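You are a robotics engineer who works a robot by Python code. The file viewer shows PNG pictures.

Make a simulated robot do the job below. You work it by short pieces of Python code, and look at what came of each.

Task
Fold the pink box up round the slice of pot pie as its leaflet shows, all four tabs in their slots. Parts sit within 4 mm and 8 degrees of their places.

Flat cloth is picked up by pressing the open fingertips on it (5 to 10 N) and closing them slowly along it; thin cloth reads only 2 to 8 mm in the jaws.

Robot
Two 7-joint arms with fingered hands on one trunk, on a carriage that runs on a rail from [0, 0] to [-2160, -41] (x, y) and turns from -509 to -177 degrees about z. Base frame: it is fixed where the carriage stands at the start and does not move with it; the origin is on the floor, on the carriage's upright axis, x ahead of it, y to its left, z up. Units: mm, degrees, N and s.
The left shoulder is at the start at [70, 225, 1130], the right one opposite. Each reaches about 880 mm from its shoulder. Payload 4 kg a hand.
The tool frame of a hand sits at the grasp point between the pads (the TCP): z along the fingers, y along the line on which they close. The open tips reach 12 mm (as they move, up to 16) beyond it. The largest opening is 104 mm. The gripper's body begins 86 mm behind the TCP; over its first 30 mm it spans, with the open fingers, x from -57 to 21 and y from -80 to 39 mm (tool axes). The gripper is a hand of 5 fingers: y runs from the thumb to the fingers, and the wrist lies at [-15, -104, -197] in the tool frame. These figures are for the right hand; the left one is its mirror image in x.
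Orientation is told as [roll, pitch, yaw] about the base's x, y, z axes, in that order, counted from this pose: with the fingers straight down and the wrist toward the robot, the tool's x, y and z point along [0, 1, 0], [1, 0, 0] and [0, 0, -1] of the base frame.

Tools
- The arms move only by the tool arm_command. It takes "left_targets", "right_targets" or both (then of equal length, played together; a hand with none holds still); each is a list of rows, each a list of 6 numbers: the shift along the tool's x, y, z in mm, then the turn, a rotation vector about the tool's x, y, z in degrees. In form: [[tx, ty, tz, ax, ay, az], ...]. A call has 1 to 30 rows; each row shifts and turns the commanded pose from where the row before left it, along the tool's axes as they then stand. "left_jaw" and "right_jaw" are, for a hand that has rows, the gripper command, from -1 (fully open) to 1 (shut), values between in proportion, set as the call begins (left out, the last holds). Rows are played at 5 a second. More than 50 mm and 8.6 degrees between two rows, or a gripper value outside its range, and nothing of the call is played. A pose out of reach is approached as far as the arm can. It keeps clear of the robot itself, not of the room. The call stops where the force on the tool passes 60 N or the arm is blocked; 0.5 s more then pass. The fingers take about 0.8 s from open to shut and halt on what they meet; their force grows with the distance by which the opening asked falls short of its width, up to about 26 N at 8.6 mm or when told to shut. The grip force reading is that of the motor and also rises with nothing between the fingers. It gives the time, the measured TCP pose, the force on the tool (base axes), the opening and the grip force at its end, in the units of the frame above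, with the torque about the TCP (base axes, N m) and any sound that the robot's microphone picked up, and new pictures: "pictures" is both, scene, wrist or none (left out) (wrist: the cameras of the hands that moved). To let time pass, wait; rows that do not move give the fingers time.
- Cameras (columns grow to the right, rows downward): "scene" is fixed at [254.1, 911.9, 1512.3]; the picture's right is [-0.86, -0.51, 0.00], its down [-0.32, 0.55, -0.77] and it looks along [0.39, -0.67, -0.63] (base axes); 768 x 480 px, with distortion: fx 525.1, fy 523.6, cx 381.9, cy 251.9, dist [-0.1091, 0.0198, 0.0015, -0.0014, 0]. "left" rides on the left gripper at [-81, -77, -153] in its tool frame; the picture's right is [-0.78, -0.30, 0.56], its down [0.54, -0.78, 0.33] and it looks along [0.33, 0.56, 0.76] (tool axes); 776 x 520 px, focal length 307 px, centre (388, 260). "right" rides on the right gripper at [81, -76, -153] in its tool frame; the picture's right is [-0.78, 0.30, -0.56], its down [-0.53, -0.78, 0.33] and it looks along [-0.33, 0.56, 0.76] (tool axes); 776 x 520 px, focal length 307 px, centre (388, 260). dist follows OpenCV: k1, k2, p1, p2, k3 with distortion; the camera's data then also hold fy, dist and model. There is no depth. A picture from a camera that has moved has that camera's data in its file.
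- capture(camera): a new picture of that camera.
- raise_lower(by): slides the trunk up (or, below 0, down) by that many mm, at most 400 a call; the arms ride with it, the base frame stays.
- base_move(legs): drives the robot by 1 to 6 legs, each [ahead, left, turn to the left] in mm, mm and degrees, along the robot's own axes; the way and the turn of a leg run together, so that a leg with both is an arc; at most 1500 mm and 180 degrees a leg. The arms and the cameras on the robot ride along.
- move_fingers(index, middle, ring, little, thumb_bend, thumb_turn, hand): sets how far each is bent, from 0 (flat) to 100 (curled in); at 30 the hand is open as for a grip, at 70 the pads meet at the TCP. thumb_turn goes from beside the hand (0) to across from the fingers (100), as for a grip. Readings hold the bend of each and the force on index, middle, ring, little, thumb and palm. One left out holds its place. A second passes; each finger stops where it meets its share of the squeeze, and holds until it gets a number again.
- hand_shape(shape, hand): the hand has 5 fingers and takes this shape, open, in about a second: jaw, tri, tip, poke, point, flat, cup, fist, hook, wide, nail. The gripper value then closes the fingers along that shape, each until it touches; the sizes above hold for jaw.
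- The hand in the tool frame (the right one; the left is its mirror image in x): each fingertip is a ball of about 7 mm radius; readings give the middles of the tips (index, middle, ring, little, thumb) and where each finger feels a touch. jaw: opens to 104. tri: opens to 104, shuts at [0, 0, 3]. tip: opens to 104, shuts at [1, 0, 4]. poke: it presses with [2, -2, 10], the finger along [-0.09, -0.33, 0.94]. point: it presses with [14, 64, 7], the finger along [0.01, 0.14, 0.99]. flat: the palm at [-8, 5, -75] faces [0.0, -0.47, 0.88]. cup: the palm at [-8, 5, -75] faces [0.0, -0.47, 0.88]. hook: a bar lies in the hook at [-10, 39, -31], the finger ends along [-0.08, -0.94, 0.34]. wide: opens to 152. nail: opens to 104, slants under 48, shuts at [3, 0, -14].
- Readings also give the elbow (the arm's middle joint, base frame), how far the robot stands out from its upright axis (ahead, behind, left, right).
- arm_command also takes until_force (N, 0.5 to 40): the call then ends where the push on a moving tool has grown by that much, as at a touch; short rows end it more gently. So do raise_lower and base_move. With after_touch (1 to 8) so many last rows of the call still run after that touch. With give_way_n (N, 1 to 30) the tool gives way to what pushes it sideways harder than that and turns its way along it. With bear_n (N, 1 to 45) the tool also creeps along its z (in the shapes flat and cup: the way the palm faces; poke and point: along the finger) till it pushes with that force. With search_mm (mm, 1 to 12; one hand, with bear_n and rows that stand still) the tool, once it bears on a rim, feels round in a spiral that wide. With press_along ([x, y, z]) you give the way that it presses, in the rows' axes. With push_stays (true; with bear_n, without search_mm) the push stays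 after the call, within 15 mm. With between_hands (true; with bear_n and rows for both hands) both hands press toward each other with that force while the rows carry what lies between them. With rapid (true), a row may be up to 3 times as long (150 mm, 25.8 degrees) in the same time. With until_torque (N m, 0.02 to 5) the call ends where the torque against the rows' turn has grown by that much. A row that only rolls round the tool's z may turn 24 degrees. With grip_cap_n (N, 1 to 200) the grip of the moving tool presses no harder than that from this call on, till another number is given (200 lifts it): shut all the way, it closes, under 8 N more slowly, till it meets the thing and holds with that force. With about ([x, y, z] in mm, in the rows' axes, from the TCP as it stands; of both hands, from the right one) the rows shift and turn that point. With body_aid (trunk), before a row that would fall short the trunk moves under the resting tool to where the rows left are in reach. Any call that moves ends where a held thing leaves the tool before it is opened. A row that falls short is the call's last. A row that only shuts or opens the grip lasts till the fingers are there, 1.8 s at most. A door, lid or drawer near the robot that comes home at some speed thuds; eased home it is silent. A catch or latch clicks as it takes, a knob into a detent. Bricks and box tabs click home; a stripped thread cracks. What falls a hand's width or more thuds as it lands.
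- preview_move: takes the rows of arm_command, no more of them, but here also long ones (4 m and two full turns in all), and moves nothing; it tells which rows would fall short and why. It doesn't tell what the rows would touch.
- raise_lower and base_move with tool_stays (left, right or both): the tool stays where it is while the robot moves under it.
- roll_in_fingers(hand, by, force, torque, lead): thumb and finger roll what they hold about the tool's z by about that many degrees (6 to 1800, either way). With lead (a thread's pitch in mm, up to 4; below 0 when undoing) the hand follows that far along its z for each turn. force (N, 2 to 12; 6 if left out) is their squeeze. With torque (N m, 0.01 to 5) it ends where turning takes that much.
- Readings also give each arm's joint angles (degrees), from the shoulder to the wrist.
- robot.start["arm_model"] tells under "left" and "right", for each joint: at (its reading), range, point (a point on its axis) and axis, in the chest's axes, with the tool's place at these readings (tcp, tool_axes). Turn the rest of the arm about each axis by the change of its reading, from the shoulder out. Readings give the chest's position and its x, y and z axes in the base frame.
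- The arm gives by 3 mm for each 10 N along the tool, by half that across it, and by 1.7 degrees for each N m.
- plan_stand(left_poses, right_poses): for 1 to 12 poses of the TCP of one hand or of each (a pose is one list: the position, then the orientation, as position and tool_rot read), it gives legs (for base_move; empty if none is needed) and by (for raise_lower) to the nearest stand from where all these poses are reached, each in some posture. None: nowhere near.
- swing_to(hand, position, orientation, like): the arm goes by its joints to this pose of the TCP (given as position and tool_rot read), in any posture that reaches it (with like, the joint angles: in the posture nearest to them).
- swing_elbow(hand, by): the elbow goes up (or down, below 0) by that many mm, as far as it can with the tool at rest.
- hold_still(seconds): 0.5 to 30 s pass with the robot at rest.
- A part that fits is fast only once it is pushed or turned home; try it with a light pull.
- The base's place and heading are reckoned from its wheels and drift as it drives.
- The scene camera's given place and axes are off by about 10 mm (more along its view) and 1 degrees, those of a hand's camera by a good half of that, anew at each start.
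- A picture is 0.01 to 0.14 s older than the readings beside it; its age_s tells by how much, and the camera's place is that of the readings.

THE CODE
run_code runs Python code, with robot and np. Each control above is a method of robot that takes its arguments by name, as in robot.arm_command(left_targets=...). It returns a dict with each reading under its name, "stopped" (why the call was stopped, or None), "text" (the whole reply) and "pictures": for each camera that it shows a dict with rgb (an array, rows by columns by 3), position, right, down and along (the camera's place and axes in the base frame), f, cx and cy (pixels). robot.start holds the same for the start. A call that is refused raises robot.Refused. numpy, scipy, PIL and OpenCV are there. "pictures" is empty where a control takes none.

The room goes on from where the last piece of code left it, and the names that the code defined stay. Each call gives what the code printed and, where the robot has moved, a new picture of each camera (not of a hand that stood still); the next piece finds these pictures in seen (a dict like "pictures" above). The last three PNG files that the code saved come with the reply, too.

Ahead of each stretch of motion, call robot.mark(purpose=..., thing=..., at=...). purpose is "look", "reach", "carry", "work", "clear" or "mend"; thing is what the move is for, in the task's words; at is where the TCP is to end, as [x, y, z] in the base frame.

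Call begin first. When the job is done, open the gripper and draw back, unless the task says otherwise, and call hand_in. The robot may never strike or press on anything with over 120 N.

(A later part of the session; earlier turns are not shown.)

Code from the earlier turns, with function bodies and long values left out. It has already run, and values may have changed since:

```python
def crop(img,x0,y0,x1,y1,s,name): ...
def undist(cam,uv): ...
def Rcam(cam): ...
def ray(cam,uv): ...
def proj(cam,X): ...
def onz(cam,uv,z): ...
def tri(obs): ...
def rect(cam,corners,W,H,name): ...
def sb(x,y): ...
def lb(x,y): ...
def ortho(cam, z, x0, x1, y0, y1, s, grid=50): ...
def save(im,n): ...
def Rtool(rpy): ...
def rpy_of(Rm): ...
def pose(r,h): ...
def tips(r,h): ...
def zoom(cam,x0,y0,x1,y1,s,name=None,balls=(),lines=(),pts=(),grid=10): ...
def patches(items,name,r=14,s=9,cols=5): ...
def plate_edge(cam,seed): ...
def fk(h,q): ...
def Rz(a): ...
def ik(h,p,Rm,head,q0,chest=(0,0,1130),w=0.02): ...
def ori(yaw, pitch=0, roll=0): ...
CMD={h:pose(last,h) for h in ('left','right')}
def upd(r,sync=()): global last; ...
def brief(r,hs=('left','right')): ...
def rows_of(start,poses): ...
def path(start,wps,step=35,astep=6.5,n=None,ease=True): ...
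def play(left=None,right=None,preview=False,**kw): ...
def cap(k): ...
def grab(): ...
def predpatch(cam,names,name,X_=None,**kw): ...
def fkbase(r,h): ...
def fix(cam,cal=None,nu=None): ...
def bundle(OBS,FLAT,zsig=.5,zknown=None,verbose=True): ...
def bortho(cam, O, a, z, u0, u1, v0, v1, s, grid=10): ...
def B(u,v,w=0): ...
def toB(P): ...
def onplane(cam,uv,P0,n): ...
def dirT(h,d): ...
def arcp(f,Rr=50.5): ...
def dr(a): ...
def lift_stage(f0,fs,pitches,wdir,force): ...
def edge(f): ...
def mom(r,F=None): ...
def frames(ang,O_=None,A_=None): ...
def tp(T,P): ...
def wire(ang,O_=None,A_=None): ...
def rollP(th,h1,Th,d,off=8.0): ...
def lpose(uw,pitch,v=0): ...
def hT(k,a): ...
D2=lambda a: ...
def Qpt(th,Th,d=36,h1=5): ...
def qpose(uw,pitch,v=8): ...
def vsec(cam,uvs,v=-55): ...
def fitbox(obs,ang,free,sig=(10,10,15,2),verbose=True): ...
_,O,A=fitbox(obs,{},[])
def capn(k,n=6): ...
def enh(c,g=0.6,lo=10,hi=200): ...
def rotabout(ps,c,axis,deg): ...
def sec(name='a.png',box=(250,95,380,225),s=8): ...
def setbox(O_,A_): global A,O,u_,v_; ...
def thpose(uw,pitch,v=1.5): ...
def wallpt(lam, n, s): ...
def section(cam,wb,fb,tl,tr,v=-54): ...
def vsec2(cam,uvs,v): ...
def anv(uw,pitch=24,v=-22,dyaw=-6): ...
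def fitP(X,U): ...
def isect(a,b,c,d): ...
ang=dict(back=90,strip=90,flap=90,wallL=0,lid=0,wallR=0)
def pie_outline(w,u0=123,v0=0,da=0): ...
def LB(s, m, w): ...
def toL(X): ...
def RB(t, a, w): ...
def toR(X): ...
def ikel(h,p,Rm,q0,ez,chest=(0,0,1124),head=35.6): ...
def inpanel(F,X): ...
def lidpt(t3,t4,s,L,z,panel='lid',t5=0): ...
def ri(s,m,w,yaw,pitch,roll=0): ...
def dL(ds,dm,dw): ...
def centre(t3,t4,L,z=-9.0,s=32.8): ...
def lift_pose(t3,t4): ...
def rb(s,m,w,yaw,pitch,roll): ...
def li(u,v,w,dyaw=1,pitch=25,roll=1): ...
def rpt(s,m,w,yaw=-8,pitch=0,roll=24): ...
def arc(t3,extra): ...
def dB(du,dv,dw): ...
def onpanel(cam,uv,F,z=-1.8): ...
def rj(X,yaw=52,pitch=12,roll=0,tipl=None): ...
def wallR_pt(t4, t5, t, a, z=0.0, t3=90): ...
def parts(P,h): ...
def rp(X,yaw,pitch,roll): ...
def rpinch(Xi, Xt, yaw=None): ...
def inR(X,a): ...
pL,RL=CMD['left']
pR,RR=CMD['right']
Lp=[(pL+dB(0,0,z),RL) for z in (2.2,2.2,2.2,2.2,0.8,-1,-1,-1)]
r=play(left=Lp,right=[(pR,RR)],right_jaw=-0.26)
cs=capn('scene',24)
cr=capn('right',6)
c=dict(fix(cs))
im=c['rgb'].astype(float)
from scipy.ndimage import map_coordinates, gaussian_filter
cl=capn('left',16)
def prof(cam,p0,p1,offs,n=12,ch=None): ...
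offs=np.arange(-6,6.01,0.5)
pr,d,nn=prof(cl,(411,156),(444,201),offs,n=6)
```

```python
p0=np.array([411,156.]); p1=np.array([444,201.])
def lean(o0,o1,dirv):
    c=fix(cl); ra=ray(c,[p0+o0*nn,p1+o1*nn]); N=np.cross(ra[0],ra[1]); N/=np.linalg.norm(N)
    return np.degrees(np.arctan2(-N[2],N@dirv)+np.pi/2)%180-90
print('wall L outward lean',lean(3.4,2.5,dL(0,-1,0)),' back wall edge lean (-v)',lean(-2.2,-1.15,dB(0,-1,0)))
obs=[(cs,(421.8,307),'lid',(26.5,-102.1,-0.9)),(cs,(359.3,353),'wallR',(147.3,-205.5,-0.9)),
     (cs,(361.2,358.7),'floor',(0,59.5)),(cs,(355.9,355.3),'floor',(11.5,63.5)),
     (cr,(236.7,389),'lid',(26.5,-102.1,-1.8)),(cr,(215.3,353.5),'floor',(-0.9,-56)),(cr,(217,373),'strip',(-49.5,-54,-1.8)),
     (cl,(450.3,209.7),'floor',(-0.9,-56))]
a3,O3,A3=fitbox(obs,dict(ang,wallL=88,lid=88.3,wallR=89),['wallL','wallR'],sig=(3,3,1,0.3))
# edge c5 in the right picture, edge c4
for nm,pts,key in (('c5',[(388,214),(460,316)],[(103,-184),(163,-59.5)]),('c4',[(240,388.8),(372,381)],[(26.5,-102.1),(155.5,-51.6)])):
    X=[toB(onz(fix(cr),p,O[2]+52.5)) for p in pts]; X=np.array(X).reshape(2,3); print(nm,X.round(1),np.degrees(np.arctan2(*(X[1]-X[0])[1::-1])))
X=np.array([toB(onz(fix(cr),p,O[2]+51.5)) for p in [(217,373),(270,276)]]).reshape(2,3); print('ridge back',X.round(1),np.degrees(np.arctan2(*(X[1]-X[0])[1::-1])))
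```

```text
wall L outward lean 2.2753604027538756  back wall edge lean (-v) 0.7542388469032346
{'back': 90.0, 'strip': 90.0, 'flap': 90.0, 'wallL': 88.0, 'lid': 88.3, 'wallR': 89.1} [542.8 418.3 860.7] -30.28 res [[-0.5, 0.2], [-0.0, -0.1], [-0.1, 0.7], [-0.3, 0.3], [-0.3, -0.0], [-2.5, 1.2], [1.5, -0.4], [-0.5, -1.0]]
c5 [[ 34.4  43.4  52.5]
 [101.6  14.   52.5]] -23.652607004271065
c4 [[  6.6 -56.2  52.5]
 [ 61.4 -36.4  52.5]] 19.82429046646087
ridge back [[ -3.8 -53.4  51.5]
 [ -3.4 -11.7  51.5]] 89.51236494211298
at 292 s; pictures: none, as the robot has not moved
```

```python
setbox(O3,A3)
print('pie in R frame',np.array([toR(x) for x in pie_outline(2)]).round(1).tolist())
pL,RL=CMD['left']; pR,RR=CMD['right']
na=(RB(0,-1,0)-RB(0,0,0))
Lp=[(pL+dB(0,0,z),RL) for z in (2.8,2.8,2.8,2.8,2.8,2.8,2.8,1.5,0,0,0)]
Rp=[(pR+na*x,RR) for x in (0.3,1,1.6,2.2,2.8,3.2)]
r=play(left=Lp,right=Rp)
brief(r)
print(np.array([toB(x) for x in tips(r,'left')]).round(1))
print(r['right_fingertips']); print(toL(tips(r,'right')[4]),toR(tips(r,'right')[0]))
cs=capn('scene',24); cr=capn('right',6); cl=capn('left',6)
c=dict(fix(cs)); im=c['rgb'].astype(float); c['rgb']=np.clip((im-30)*2.0,0,255).astype(np.uint8)
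zoom(c,342,290,378,364,15,'s.png',grid=2);
zoom(fix(cl),290,110,480,300,5.5,'l.png',grid=10);
zoom(fix(cr),190,150,490,410,3.8,'r.png',grid=10);
```

```text
pie in R frame [[127.0, -10.4, 2.0], [17.1, -8.3, 2.0], [17.2, -16.1, 2.0], [17.9, -23.9, 2.0], [19.1, -31.7, 2.0], [20.9, -39.3, 2.0], [23.2, -46.8, 2.0], [26.1, -54.1, 2.0], [29.5, -61.2, 2.0], [33.4, -68.1, 2.0], [37.7, -74.6, 2.0], [42.5, -80.8, 2.0], [47.7, -86.7, 2.0], [127.0, -10.4, 2.0]]
t 294.7 stopped: None
left [499.5, 452.3, 856.4] [1.1, -25.1, -28.8] F [-1.0, -0.3, 4.3] w 40.0 ff [1.1, 1.7, 1.6, 0.0, 0.0, 0.0] q [42.1, 16.9, -21.7, 73.9, 74.1, -65.7, -51.3]
right [607.8, 374.3, 893.6] [-3.2, 15.2, 54.7] F [2.2, 1.7, 0.5] w 65.7 ff [2.6, 0.0, 0.0, 0.0, 0.0, 0.0] q [93.1, 8.5, -102.6, 48.9, -90.7, 63.5, -157.9]
  | left_mean force: [-0.68, -0.01, 3.99]
  | left_touch: [[-11.8, 95.3, -21.3], [9.7, 105.4, -15.8], [32.9, 97.2, -21.5], -, -]
  | right_mean force: [2.21, 1.3, -0.3]
  | right_touch: [[7.3, 37.0, 5.2], -, -, -, -]
  | left joints allow a turn about the tool's z of: [70.0, -130.0]
  | right joints allow a turn about the tool's z of: [60.0, -10.0]
[[ 22.5  -2.9  60.2]
 [ 32.5  18.8  60.5]
 [ 23.4  41.9  61.5]
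 [ -4.   63.3  62.4]
 [-22.4 -34.4  61.1]]
[[5.3, 41.2, 4.3], [-10.4, 38.8, 3.1], [-26.4, 36.0, 0.3], [-42.0, 36.8, -12.9], [0.2, -40.5, 2.4]]
[ 65.80693805 -13.73968773  41.19259424] [71.64370815  3.99195996 17.66633568]
at 295 s; pictures: scene, s.png, l.png, r.png
```

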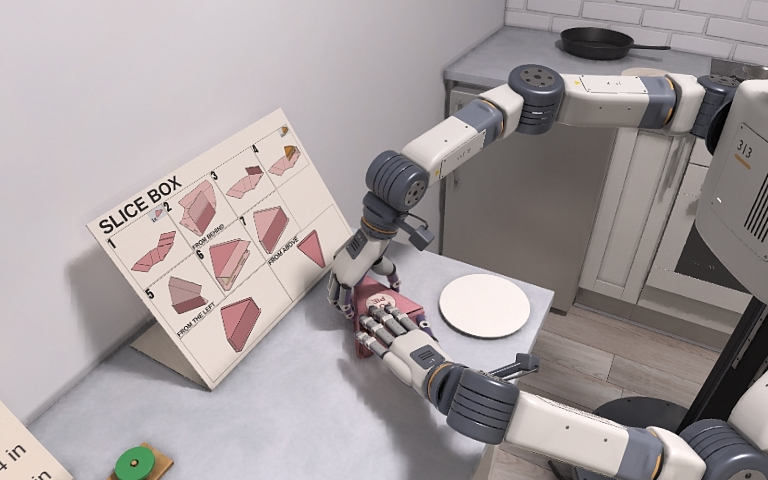

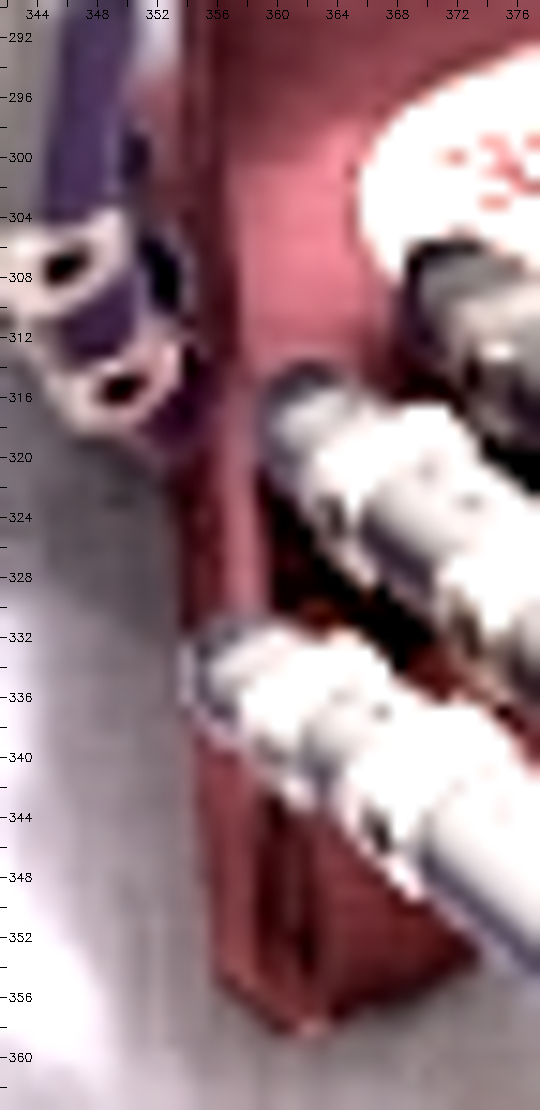

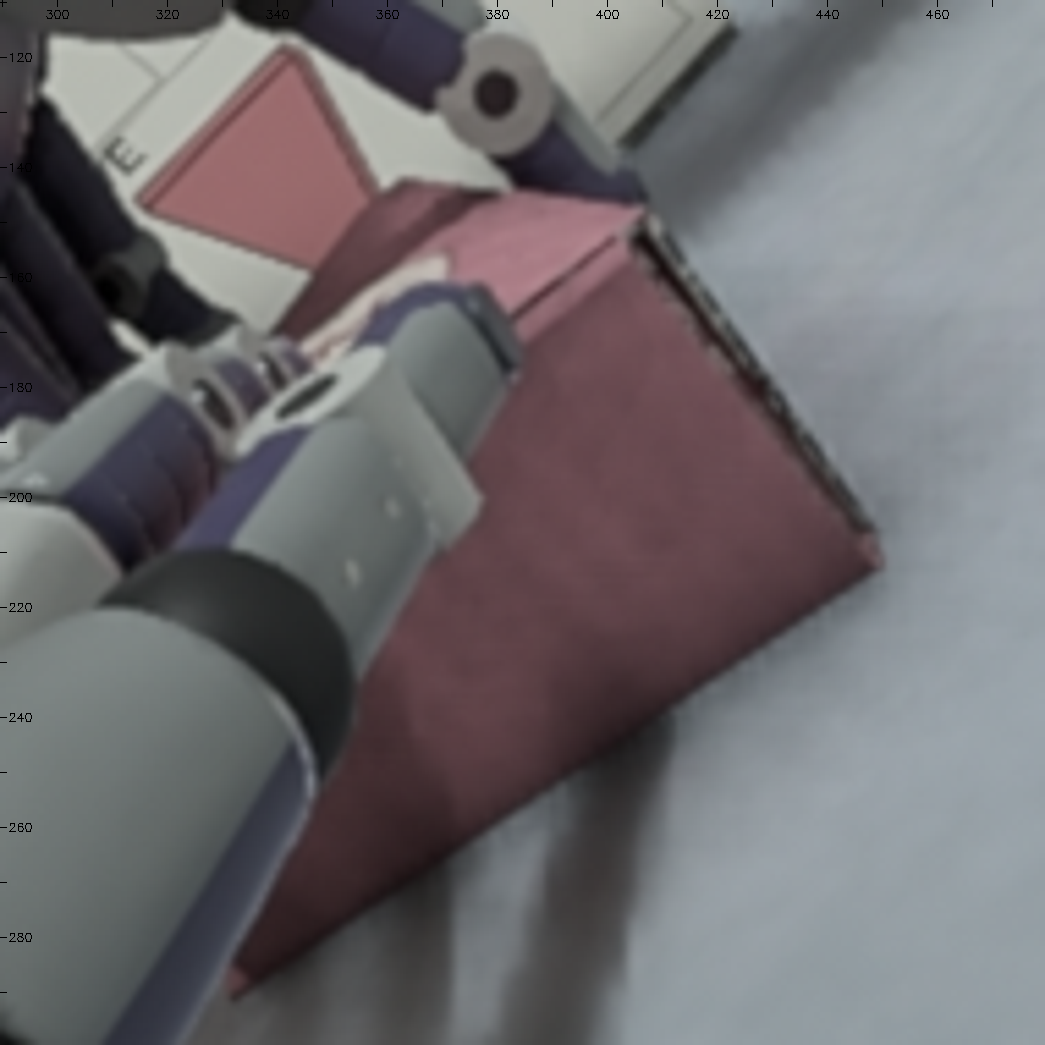

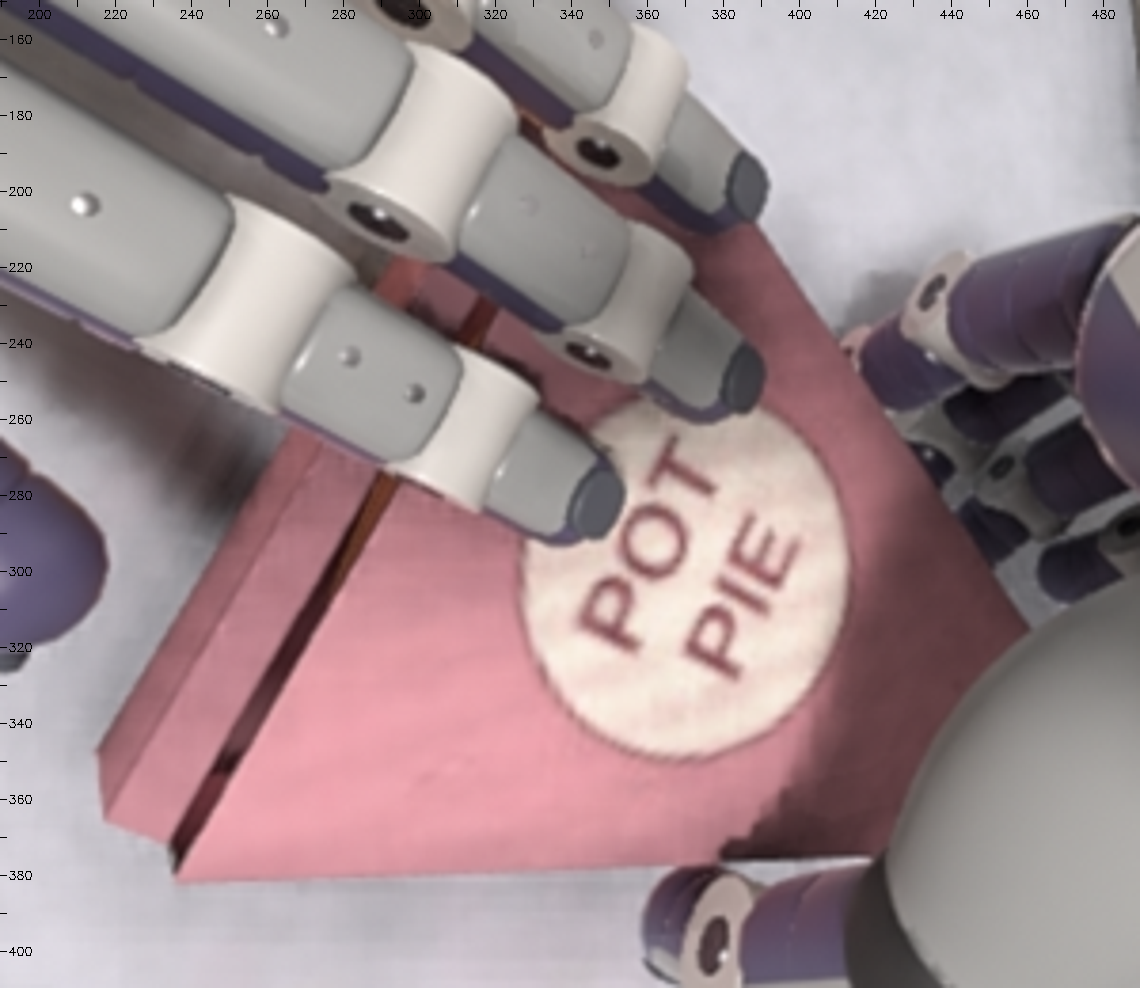

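```python
pL,RL=CMD['left']; pR,RR=CMD['right']
Lp=[(pL+dB(0,0,z),RL) for z in (2.8,2.8,2.8,2.8,2.8,2.8,2.8)]
Rp=[(pR-na*1.2,RR)]
r=play(left=Lp,right=Rp,right_jaw=-0.17)
brief(r)
print(np.array([toB(x) for x in tips(r,'left')]).round(1))
print(r['right_fingertips']); print(toL(tips(r,'right')[4]),toR(tips(r,'right')[0]))
cs=capn('scene',24); cr=capn('right',6); cl=capn('left',6)
c=dict(fix(cs)); im=c['rgb'].astype(float); c['rgb']=np.clip((im-30)*2.0,0,255).astype(np.uint8)
zoom(c,342,290,378,364,15,'s.png',grid=2);
zoom(fix(cl),290,110,480,300,5.5,'l.png',grid=10);
zoom(fix(cr),190,150,490,410,3.8,'r.png',grid=10);
```

```text
t 296.6 stopped: None
left [498.9, 451.8, 856.6] [1.1, -24.8, -28.7] F [-0.4, -0.4, 2.7] w 40.0 ff [0.8, 1.2, 0.8, 0.0, 0.0, 0.0] q [42.3, 17.0, -21.8, 74.0, 73.9, -66.0, -50.8]
right [608.6, 376.0, 892.3] [-3.1, 14.9, 55.0] F [0.7, 1.2, 1.2] w 61.3 ff [1.6, 0.0, 0.0, 0.1, 1.5, 0.0] q [92.9, 8.2, -102.4, 48.1, -90.6, 63.4, -158.5]
  | left_mean force: [-0.66, 0.3, 2.52]
  | left_touch: [[-11.6, 94.1, -20.3], [10.8, 104.7, -15.1], [32.8, 95.7, -20.5], -, -]
  | right_mean force: [0.81, -1.07, 0.19]
  | right_touch: [[7.4, 36.3, 4.7], -, -, -, [3.2, -34.2, -6.3]]
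  | left joints allow a turn about the tool's z of: [70.0, -140.0]
  | right joints allow a turn about the tool's z of: [60.0, -10.0]
[[ 23.7  -4.1  59.7]
 [ 32.5  18.3  60.2]
 [ 23.8  41.6  60.6]
 [ -4.   62.7  62.3]
 [-22.2 -35.   61.2]]
[[5.7, 40.6, 4.4], [-11.1, 36.9, 3.6], [-26.9, 32.8, 0.0], [-41.8, 34.8, -13.1], [0.1, -38.2, 3.0]]
[ 67.52742788 -10.26455799  38.51949537] [70.38725515  4.96868057 16.61382589]
at 297 s; pictures: scene, right, s.png, l.png, r.png
```

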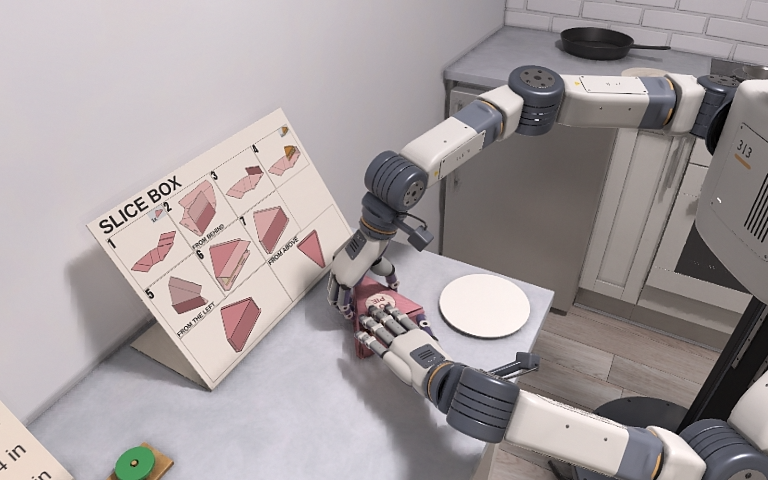

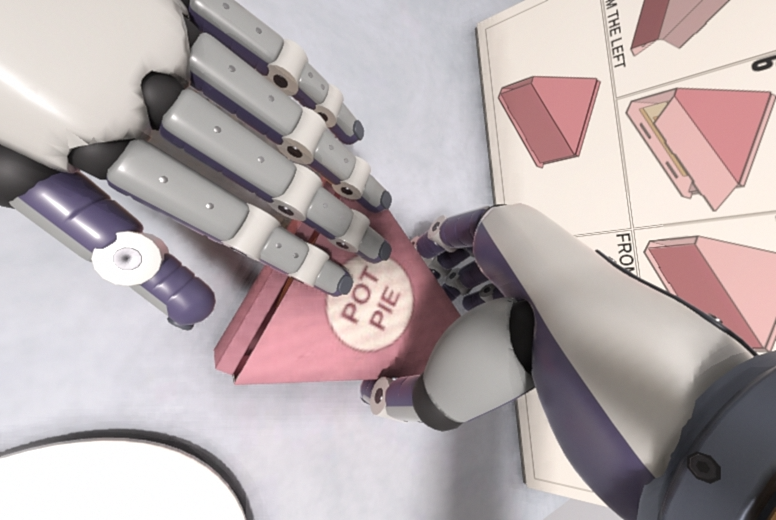

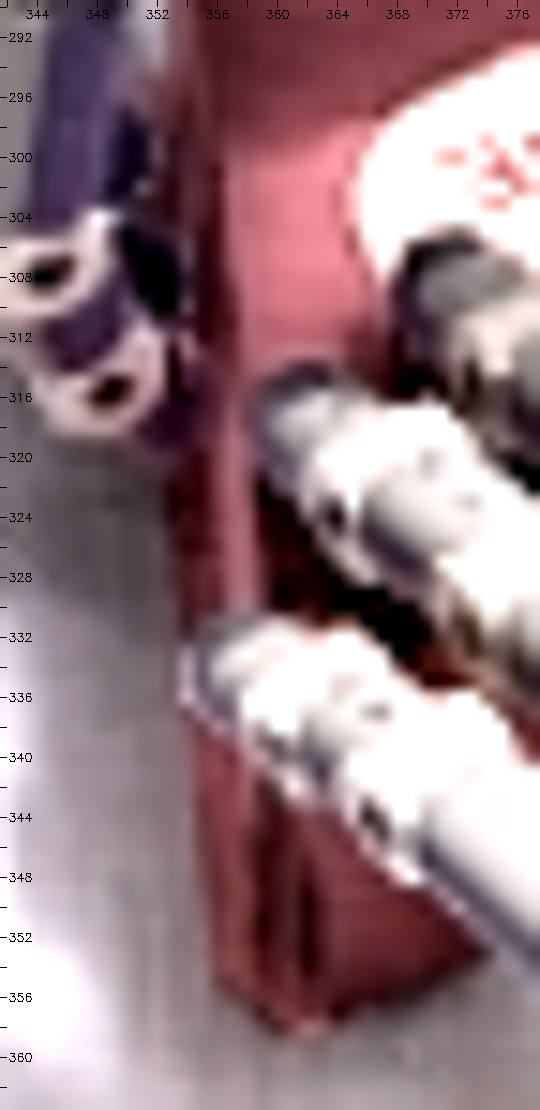

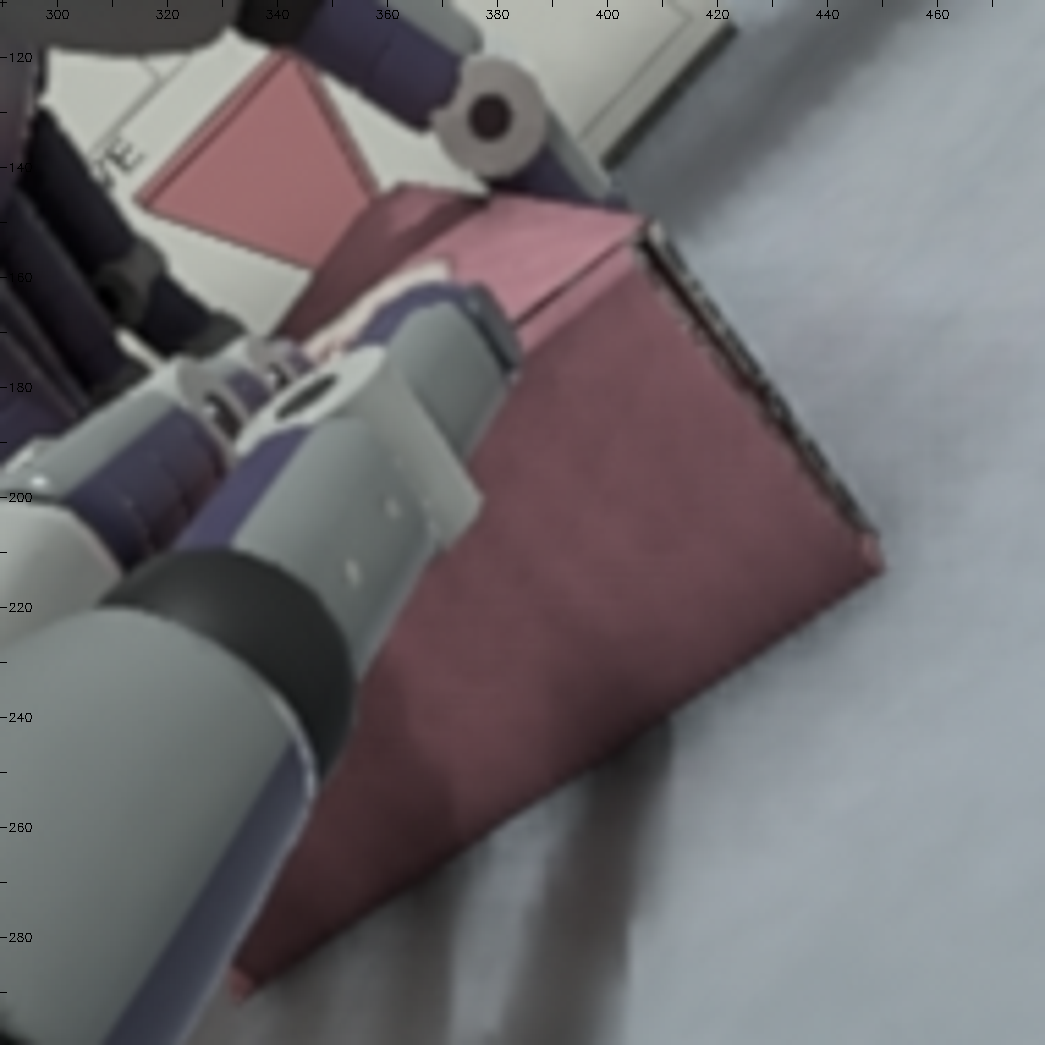

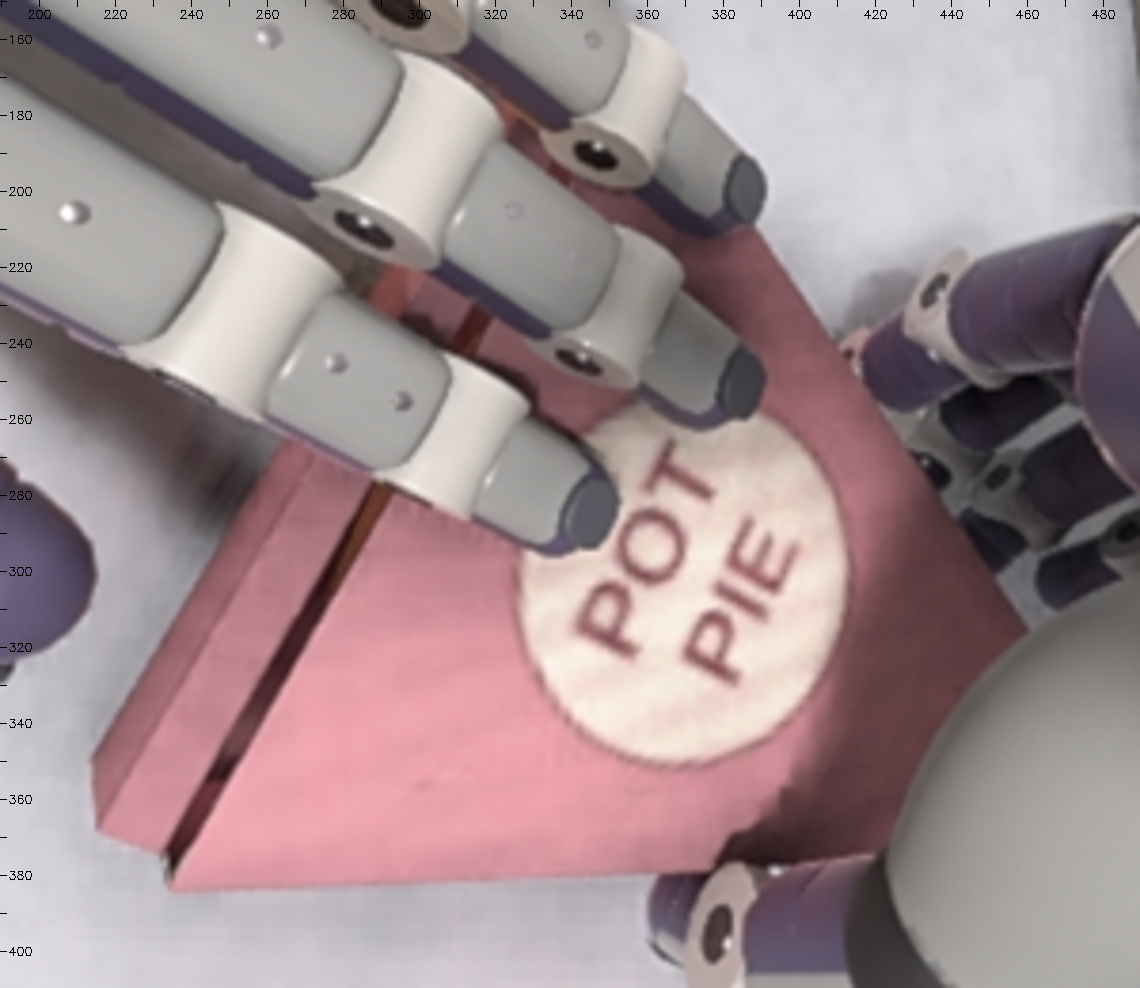

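```python
pR,RR=CMD['right']
r=play(right=[(pR,RR)]*5,right_jaw=-0.08)
brief(r)
print(np.array([toB(x) for x in tips(r,'left')]).round(1))
print(r['right_fingertips']); print(toL(tips(r,'right')[4]),toR(tips(r,'right')[0]))
cs=capn('scene',24); cr=capn('right',6); cl=capn('left',6)
c=dict(fix(cs)); im=c['rgb'].astype(float); c['rgb']=np.clip((im-30)*2.0,0,255).astype(np.uint8)
zoom(c,342,290,378,364,15,'s.png',grid=2);
zoom(fix(cl),290,110,480,300,5.5,'l.png',grid=10);
zoom(fix(cr),190,150,490,410,3.8,'r.png',grid=10);
```

```text
t 298.0 stopped: None
left [498.4, 452.5, 855.4] [1.0, -24.7, -28.8] F [-1.1, -0.2, 2.8] w 40.2 ff [0.6, 0.7, 0.5, 0.0, 0.0, 0.0] q [42.3, 17.0, -21.8, 73.9, 73.8, -66.0, -50.6]
right [608.7, 376.3, 892.3] [-3.1, 14.9, 55.0] F [1.4, -0.1, 0.4] w 57.0 ff [2.5, 0.8, 0.0, 0.0, 2.3, 0.1] q [92.9, 8.2, -102.4, 48.1, -90.6, 63.4, -158.5]
  | left_mean force: [-0.07, 0.15, 2.23]
  | left_touch: [[-12.1, 93.5, -20.1], [11.4, 103.6, -15.0], [33.0, 95.9, -18.5], -, -]
  | right_mean force: [0.5, -0.4, 0.0]
  | right_touch: [[7.9, 34.4, 5.6], [-9.1, 29.4, 5.0], -, -, [2.6, -30.4, -3.0]]
  | right joints allow a turn about the tool's z of: [60.0, -10.0]
  | heard: click
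[[ 23.   -3.8  58.4]
 [ 33.   20.6  57.9]
 [ 21.8  41.4  59.5]
 [ -4.6  63.   60.9]
 [-23.  -34.7  60. ]]
[[5.7, 38.5, 3.7], [-11.1, 34.3, 4.7], [-27.5, 30.7, 0.7], [-42.0, 32.9, -12.8], [0.3, -35.0, 3.0]]
[68.75964725 -7.09024793 37.68621834] [70.70797966  3.45033889 17.82927813]
at 298 s; pictures: scene, right, s.png, l.png, r.png
```

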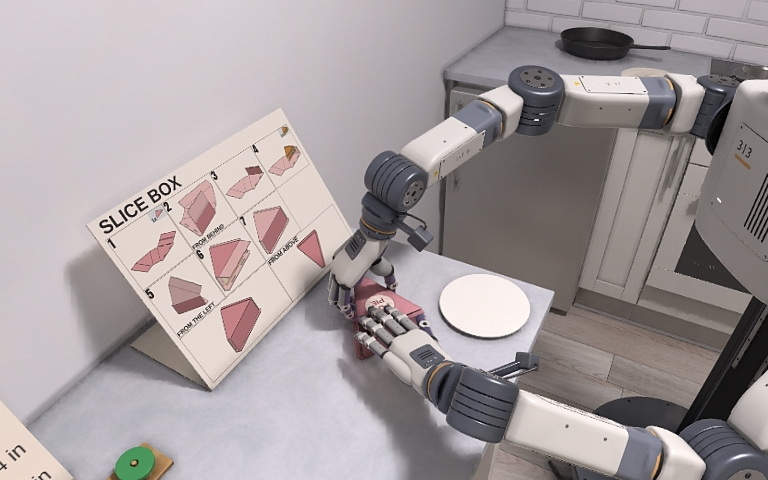

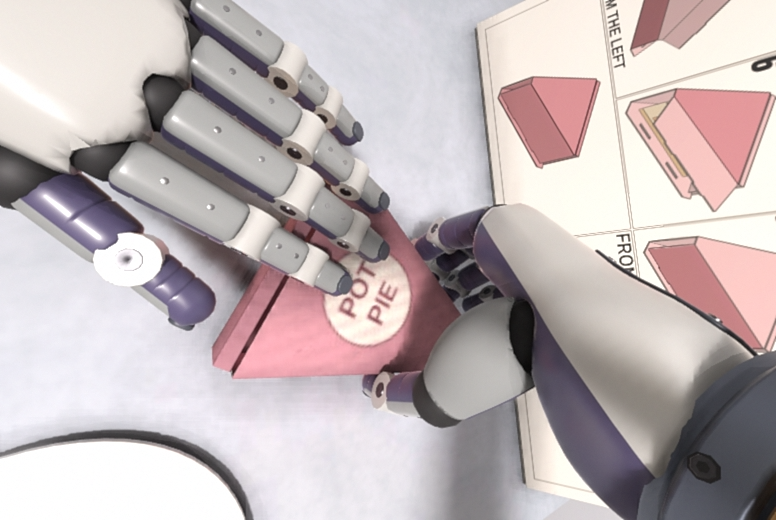

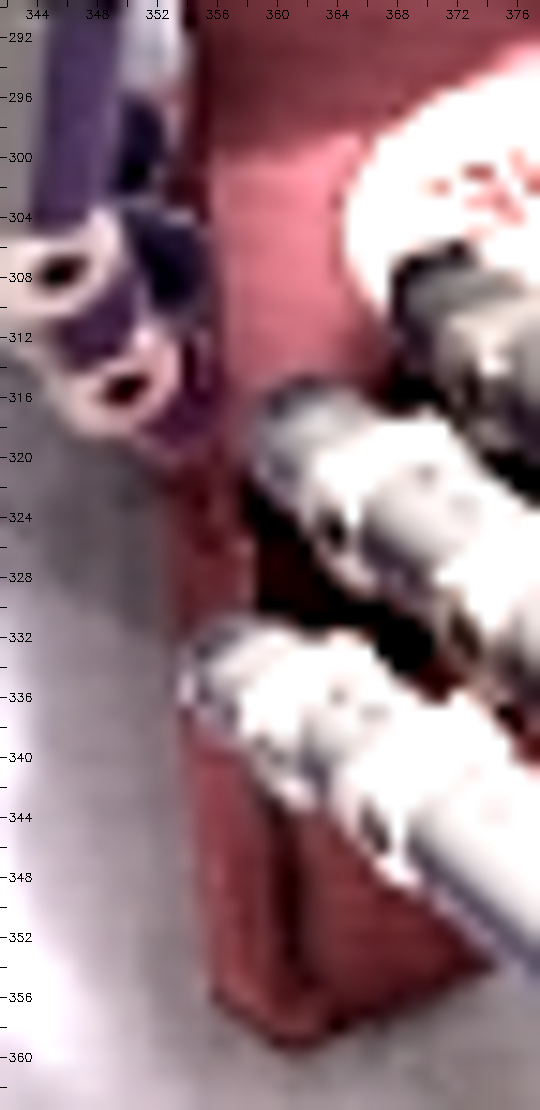

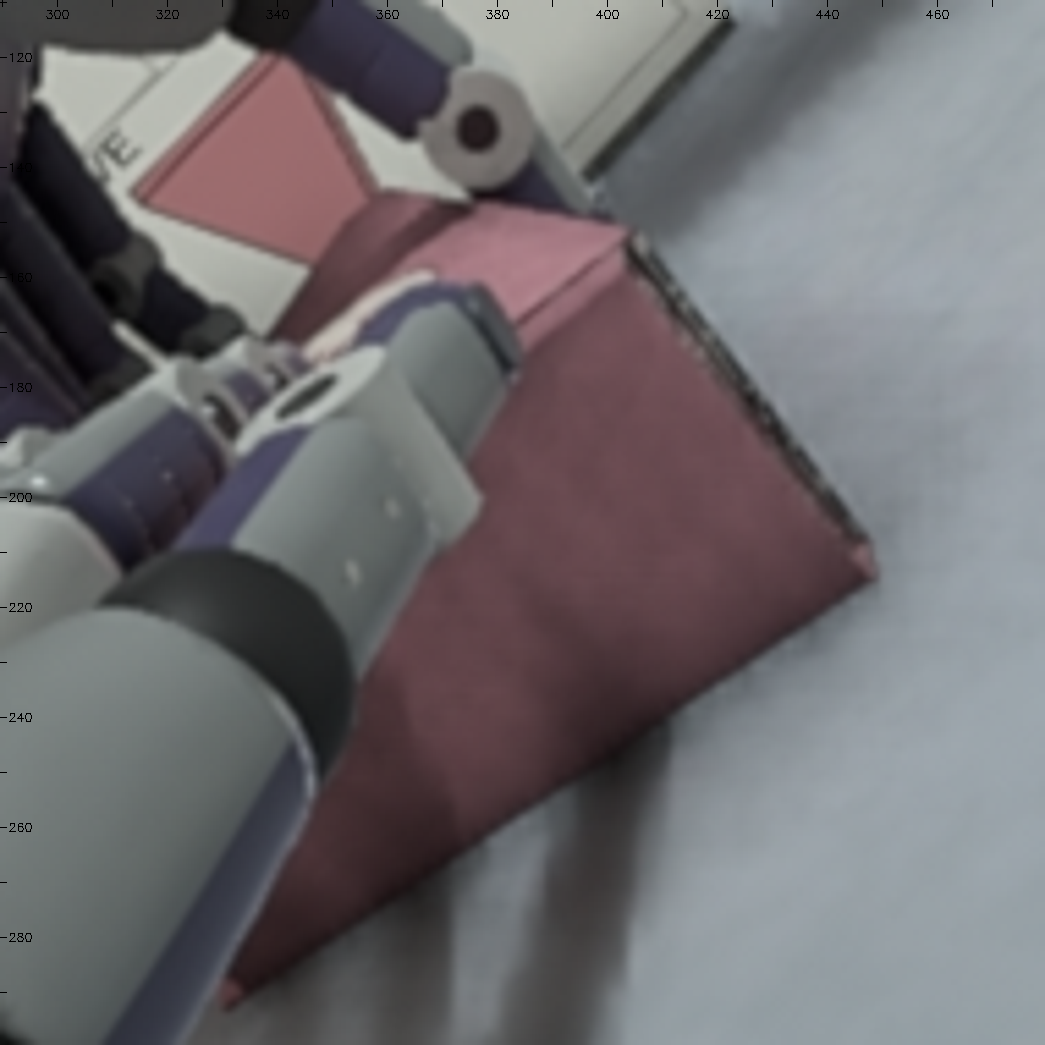

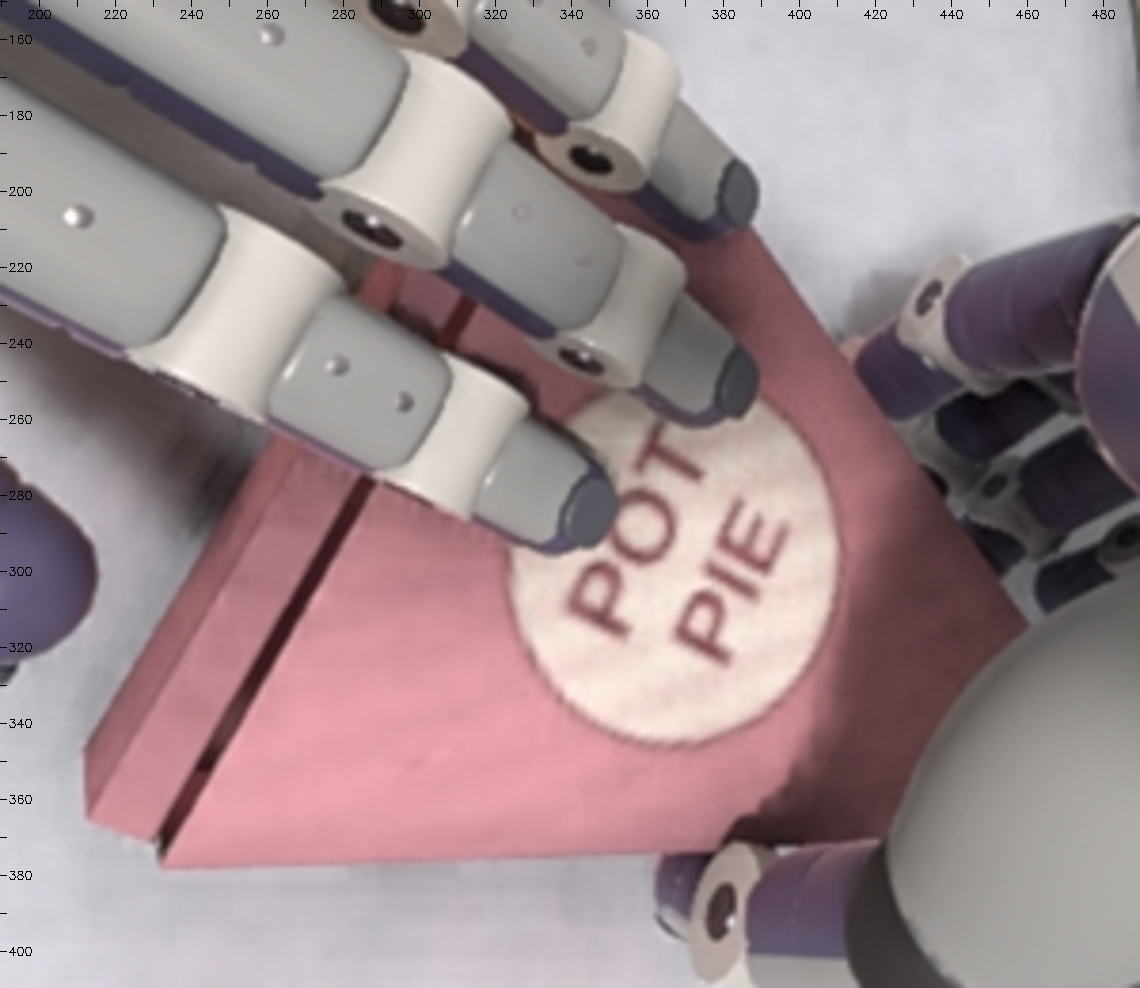

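```python
pL,RL=CMD['left']
Lp=[(pL+dB(0,0,z),RL) for z in (-2,-4,-5.5,-5.5,-5.5)]
r=play(left=Lp)
brief(r)
print(np.array([toB(x) for x in tips(r,'left')]).round(1))
print(r['right_fingertips']); print(toL(tips(r,'right')[4]),toR(tips(r,'right')[0]))
cs=capn('scene',16); cr=capn('right',6); cl=capn('left',6)
c=dict(fix(cs)); im=c['rgb'].astype(float); c['rgb']=np.clip((im-30)*2.0,0,255).astype(np.uint8)
zoom(c,342,290,378,364,15,'s.png',grid=2);
zoom(fix(cl),290,110,480,300,5.5,'l.png',grid=10);
zoom(fix(cr),190,150,490,410,3.8,'r.png',grid=10);
```

```text
t 299.1 stopped: None
left [499.7, 452.6, 852.9] [1.2, -25.2, -28.8] F [-0.7, 0.9, 5.0] w 40.3 ff [1.7, 1.6, 1.2, 0.1, 0.1, 0.0] q [42.0, 16.8, -21.6, 73.5, 74.2, -65.5, -51.7]
right [608.5, 376.1, 892.3] [-3.2, 15.0, 54.9] F [1.8, 0.9, 0.8] w 57.0 ff [2.6, 1.0, 0.0, 0.1, 1.9, 0.1] q [92.9, 8.2, -102.4, 48.0, -90.5, 63.4, -158.5]
  | left_mean force: [-0.69, 0.09, 5.33]
  | left_touch: [[-12.8, 95.7, -20.8], [10.3, 105.3, -15.8], [32.7, 95.8, -20.3], -, -]
  | right_mean force: [1.78, 0.95, -0.17]
  | right_touch: [[8.0, 35.1, 5.2], [-9.7, 29.1, 5.2], -, -, [3.6, -30.2, -2.5]]
  | left joints allow a turn about the tool's z of: [70.0, -130.0]
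[[ 23.4  -2.5  56.7]
 [ 33.9  21.5  58.7]
 [ 23.6  41.9  57.5]
 [ -4.2  63.6  59. ]
 [-22.4 -34.1  57.6]]
[[5.6, 39.5, 3.8], [-11.6, 35.4, 4.3], [-27.5, 30.7, 0.7], [-42.0, 32.9, -12.8], [0.3, -35.0, 3.0]]
[68.54830883 -7.28475127 37.74636616] [70.64553225  4.10569552 17.40703853]
at 299 s; pictures: scene, s.png, l.png, r.png
```

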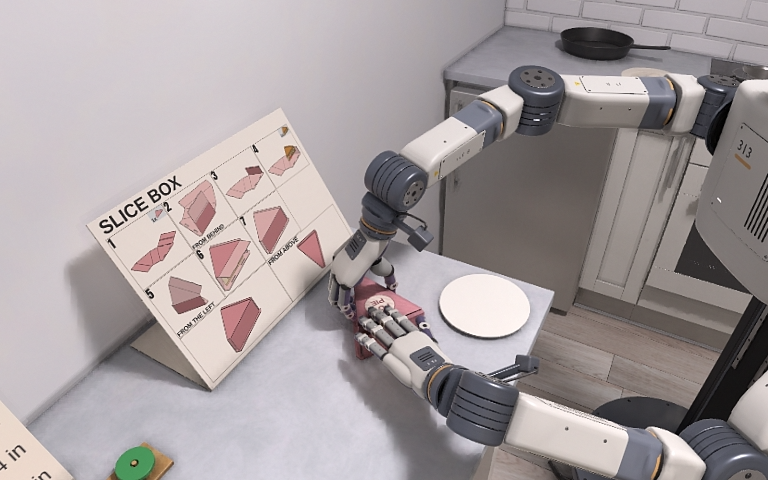

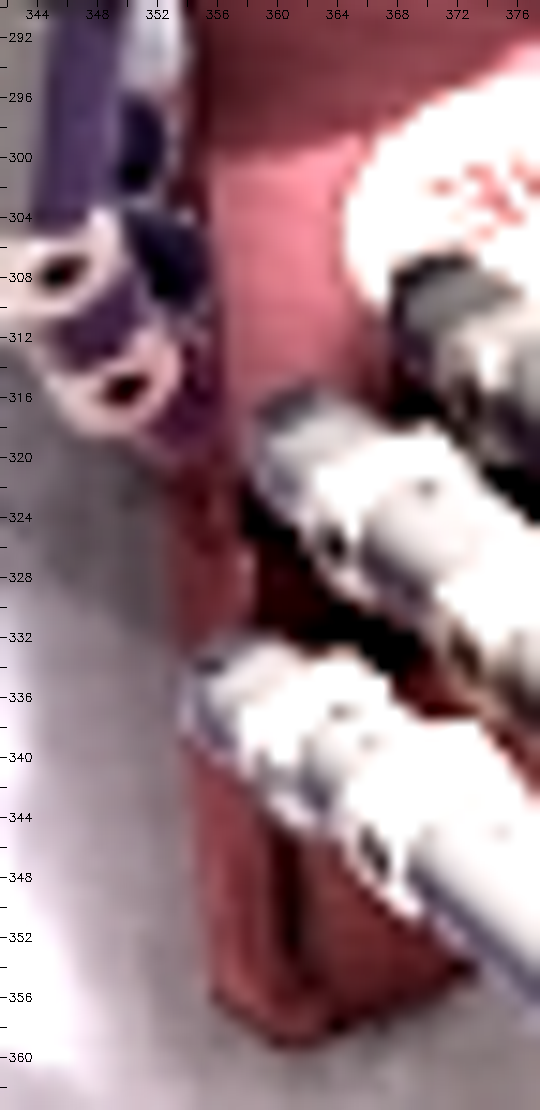

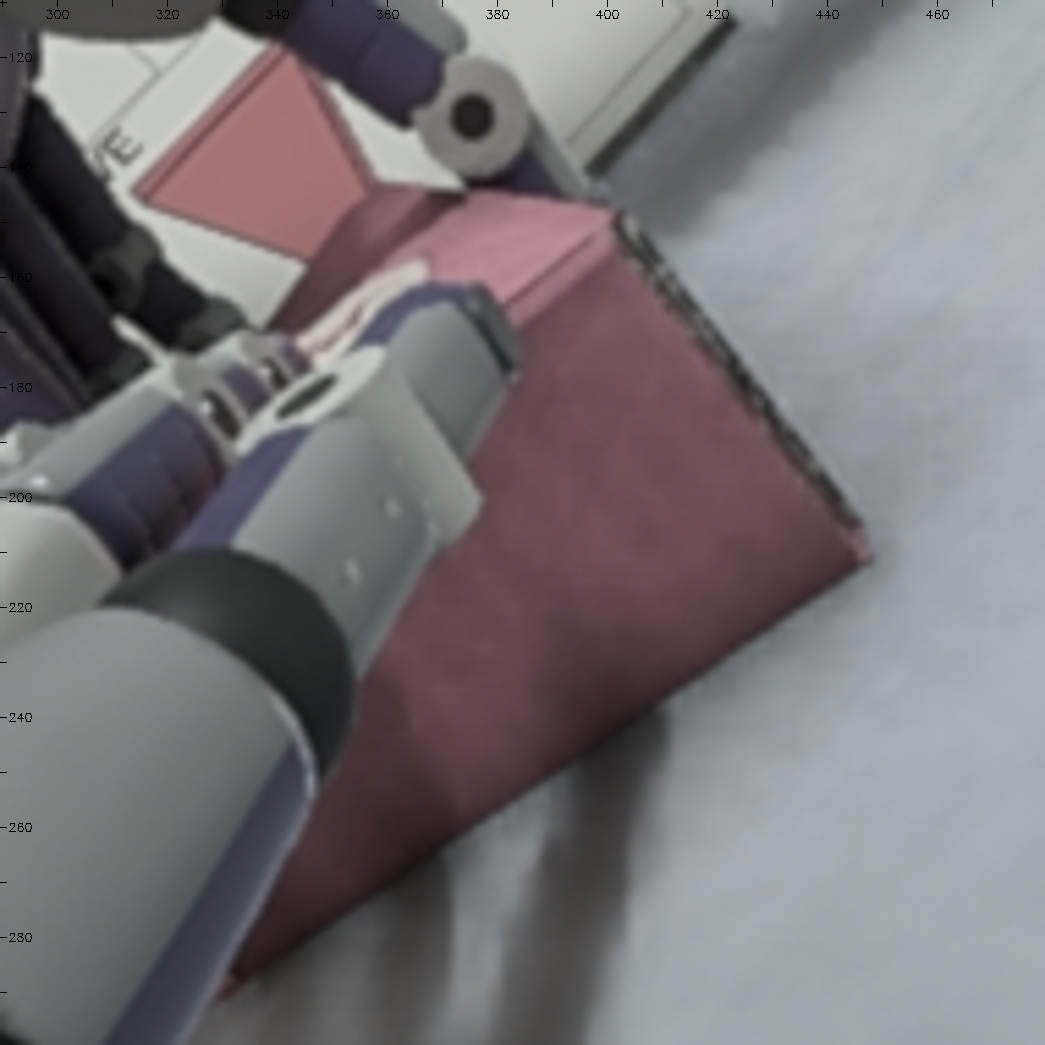

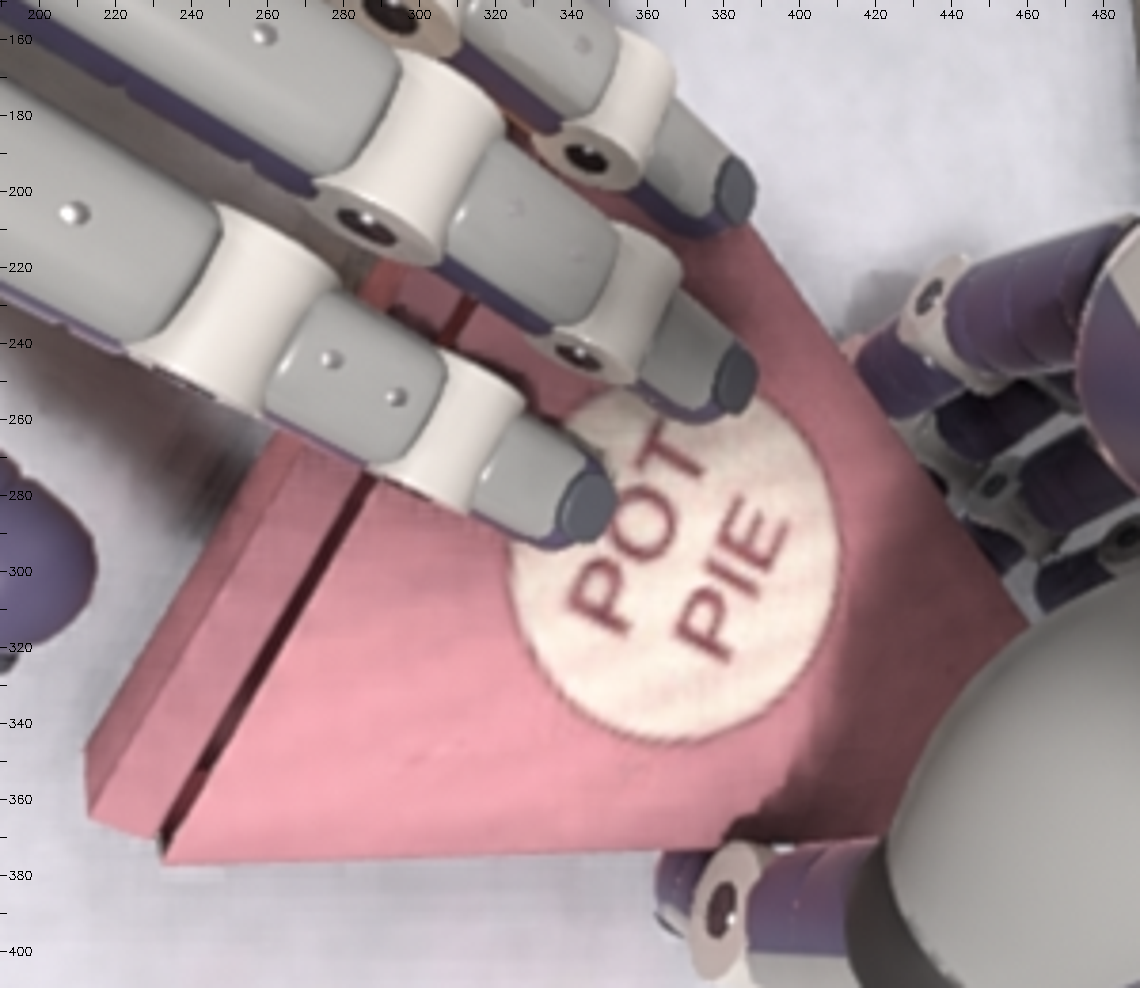

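```python
pL,RL=CMD['left']; pR,RR=CMD['right']
Rg=(pR+dB(-10,-12,85),ori(48,-6,-1))
Rp=[(pR,RR)]*2+path((pR,RR),[(pR+dB(0,0,40),RR),Rg],n=9)
Lg=(pL+dB(-45,0,40),RL)
Lp=[(pL,RL)]*3+[(pL+dB(0,0,z),RL) for z in (3,7,12)]+path((pL+dB(0,0,12),RL),[(pL+dB(-10,0,28),RL),Lg],n=5)
robot.mark(purpose='clear',thing="pink box",at=Rg[0].round(0).tolist())
r=play(left=Lp,right=Rp,right_jaw=-0.85)
brief(r)
cs=capn('scene',16); cr=capn('right',6); cl=capn('left',6)
zoom(fix(cs),335,260,435,365,10,'s.png',grid=5);
zoom(fix(cl),270,110,480,310,5,'l.png',grid=10);
zoom(fix(cr),150,150,500,450,3.2,'r.png',grid=10);
```

```text
t 302.7 stopped: None
left [460.3, 474.0, 890.8] [0.9, -24.4, -28.9] F [-0.8, -0.1, -0.5] w 40.0 ff [0.0, 0.0, 0.1, 0.1, 0.1, 0.0] q [41.6, 22.4, -19.0, 81.0, 76.4, -70.8, -46.9]
right [592.9, 369.7, 977.8] [-1.0, 5.7, 47.9] F [-0.2, -0.2, 0.2] w 96.8 ff [0.0, 0.1, 0.0, 0.0, 0.1, 0.0] q [102.4, 16.8, -102.6, 67.9, -97.0, 62.7, -137.4]
  | left joints allow a turn about the tool's z of: [130.0, -140.0]
  | right joints allow a turn about the tool's z of: [80.0, -20.0]
  | heard: click
at 303 s; pictures: scene, right, left, s.png, l.png, r.png
```

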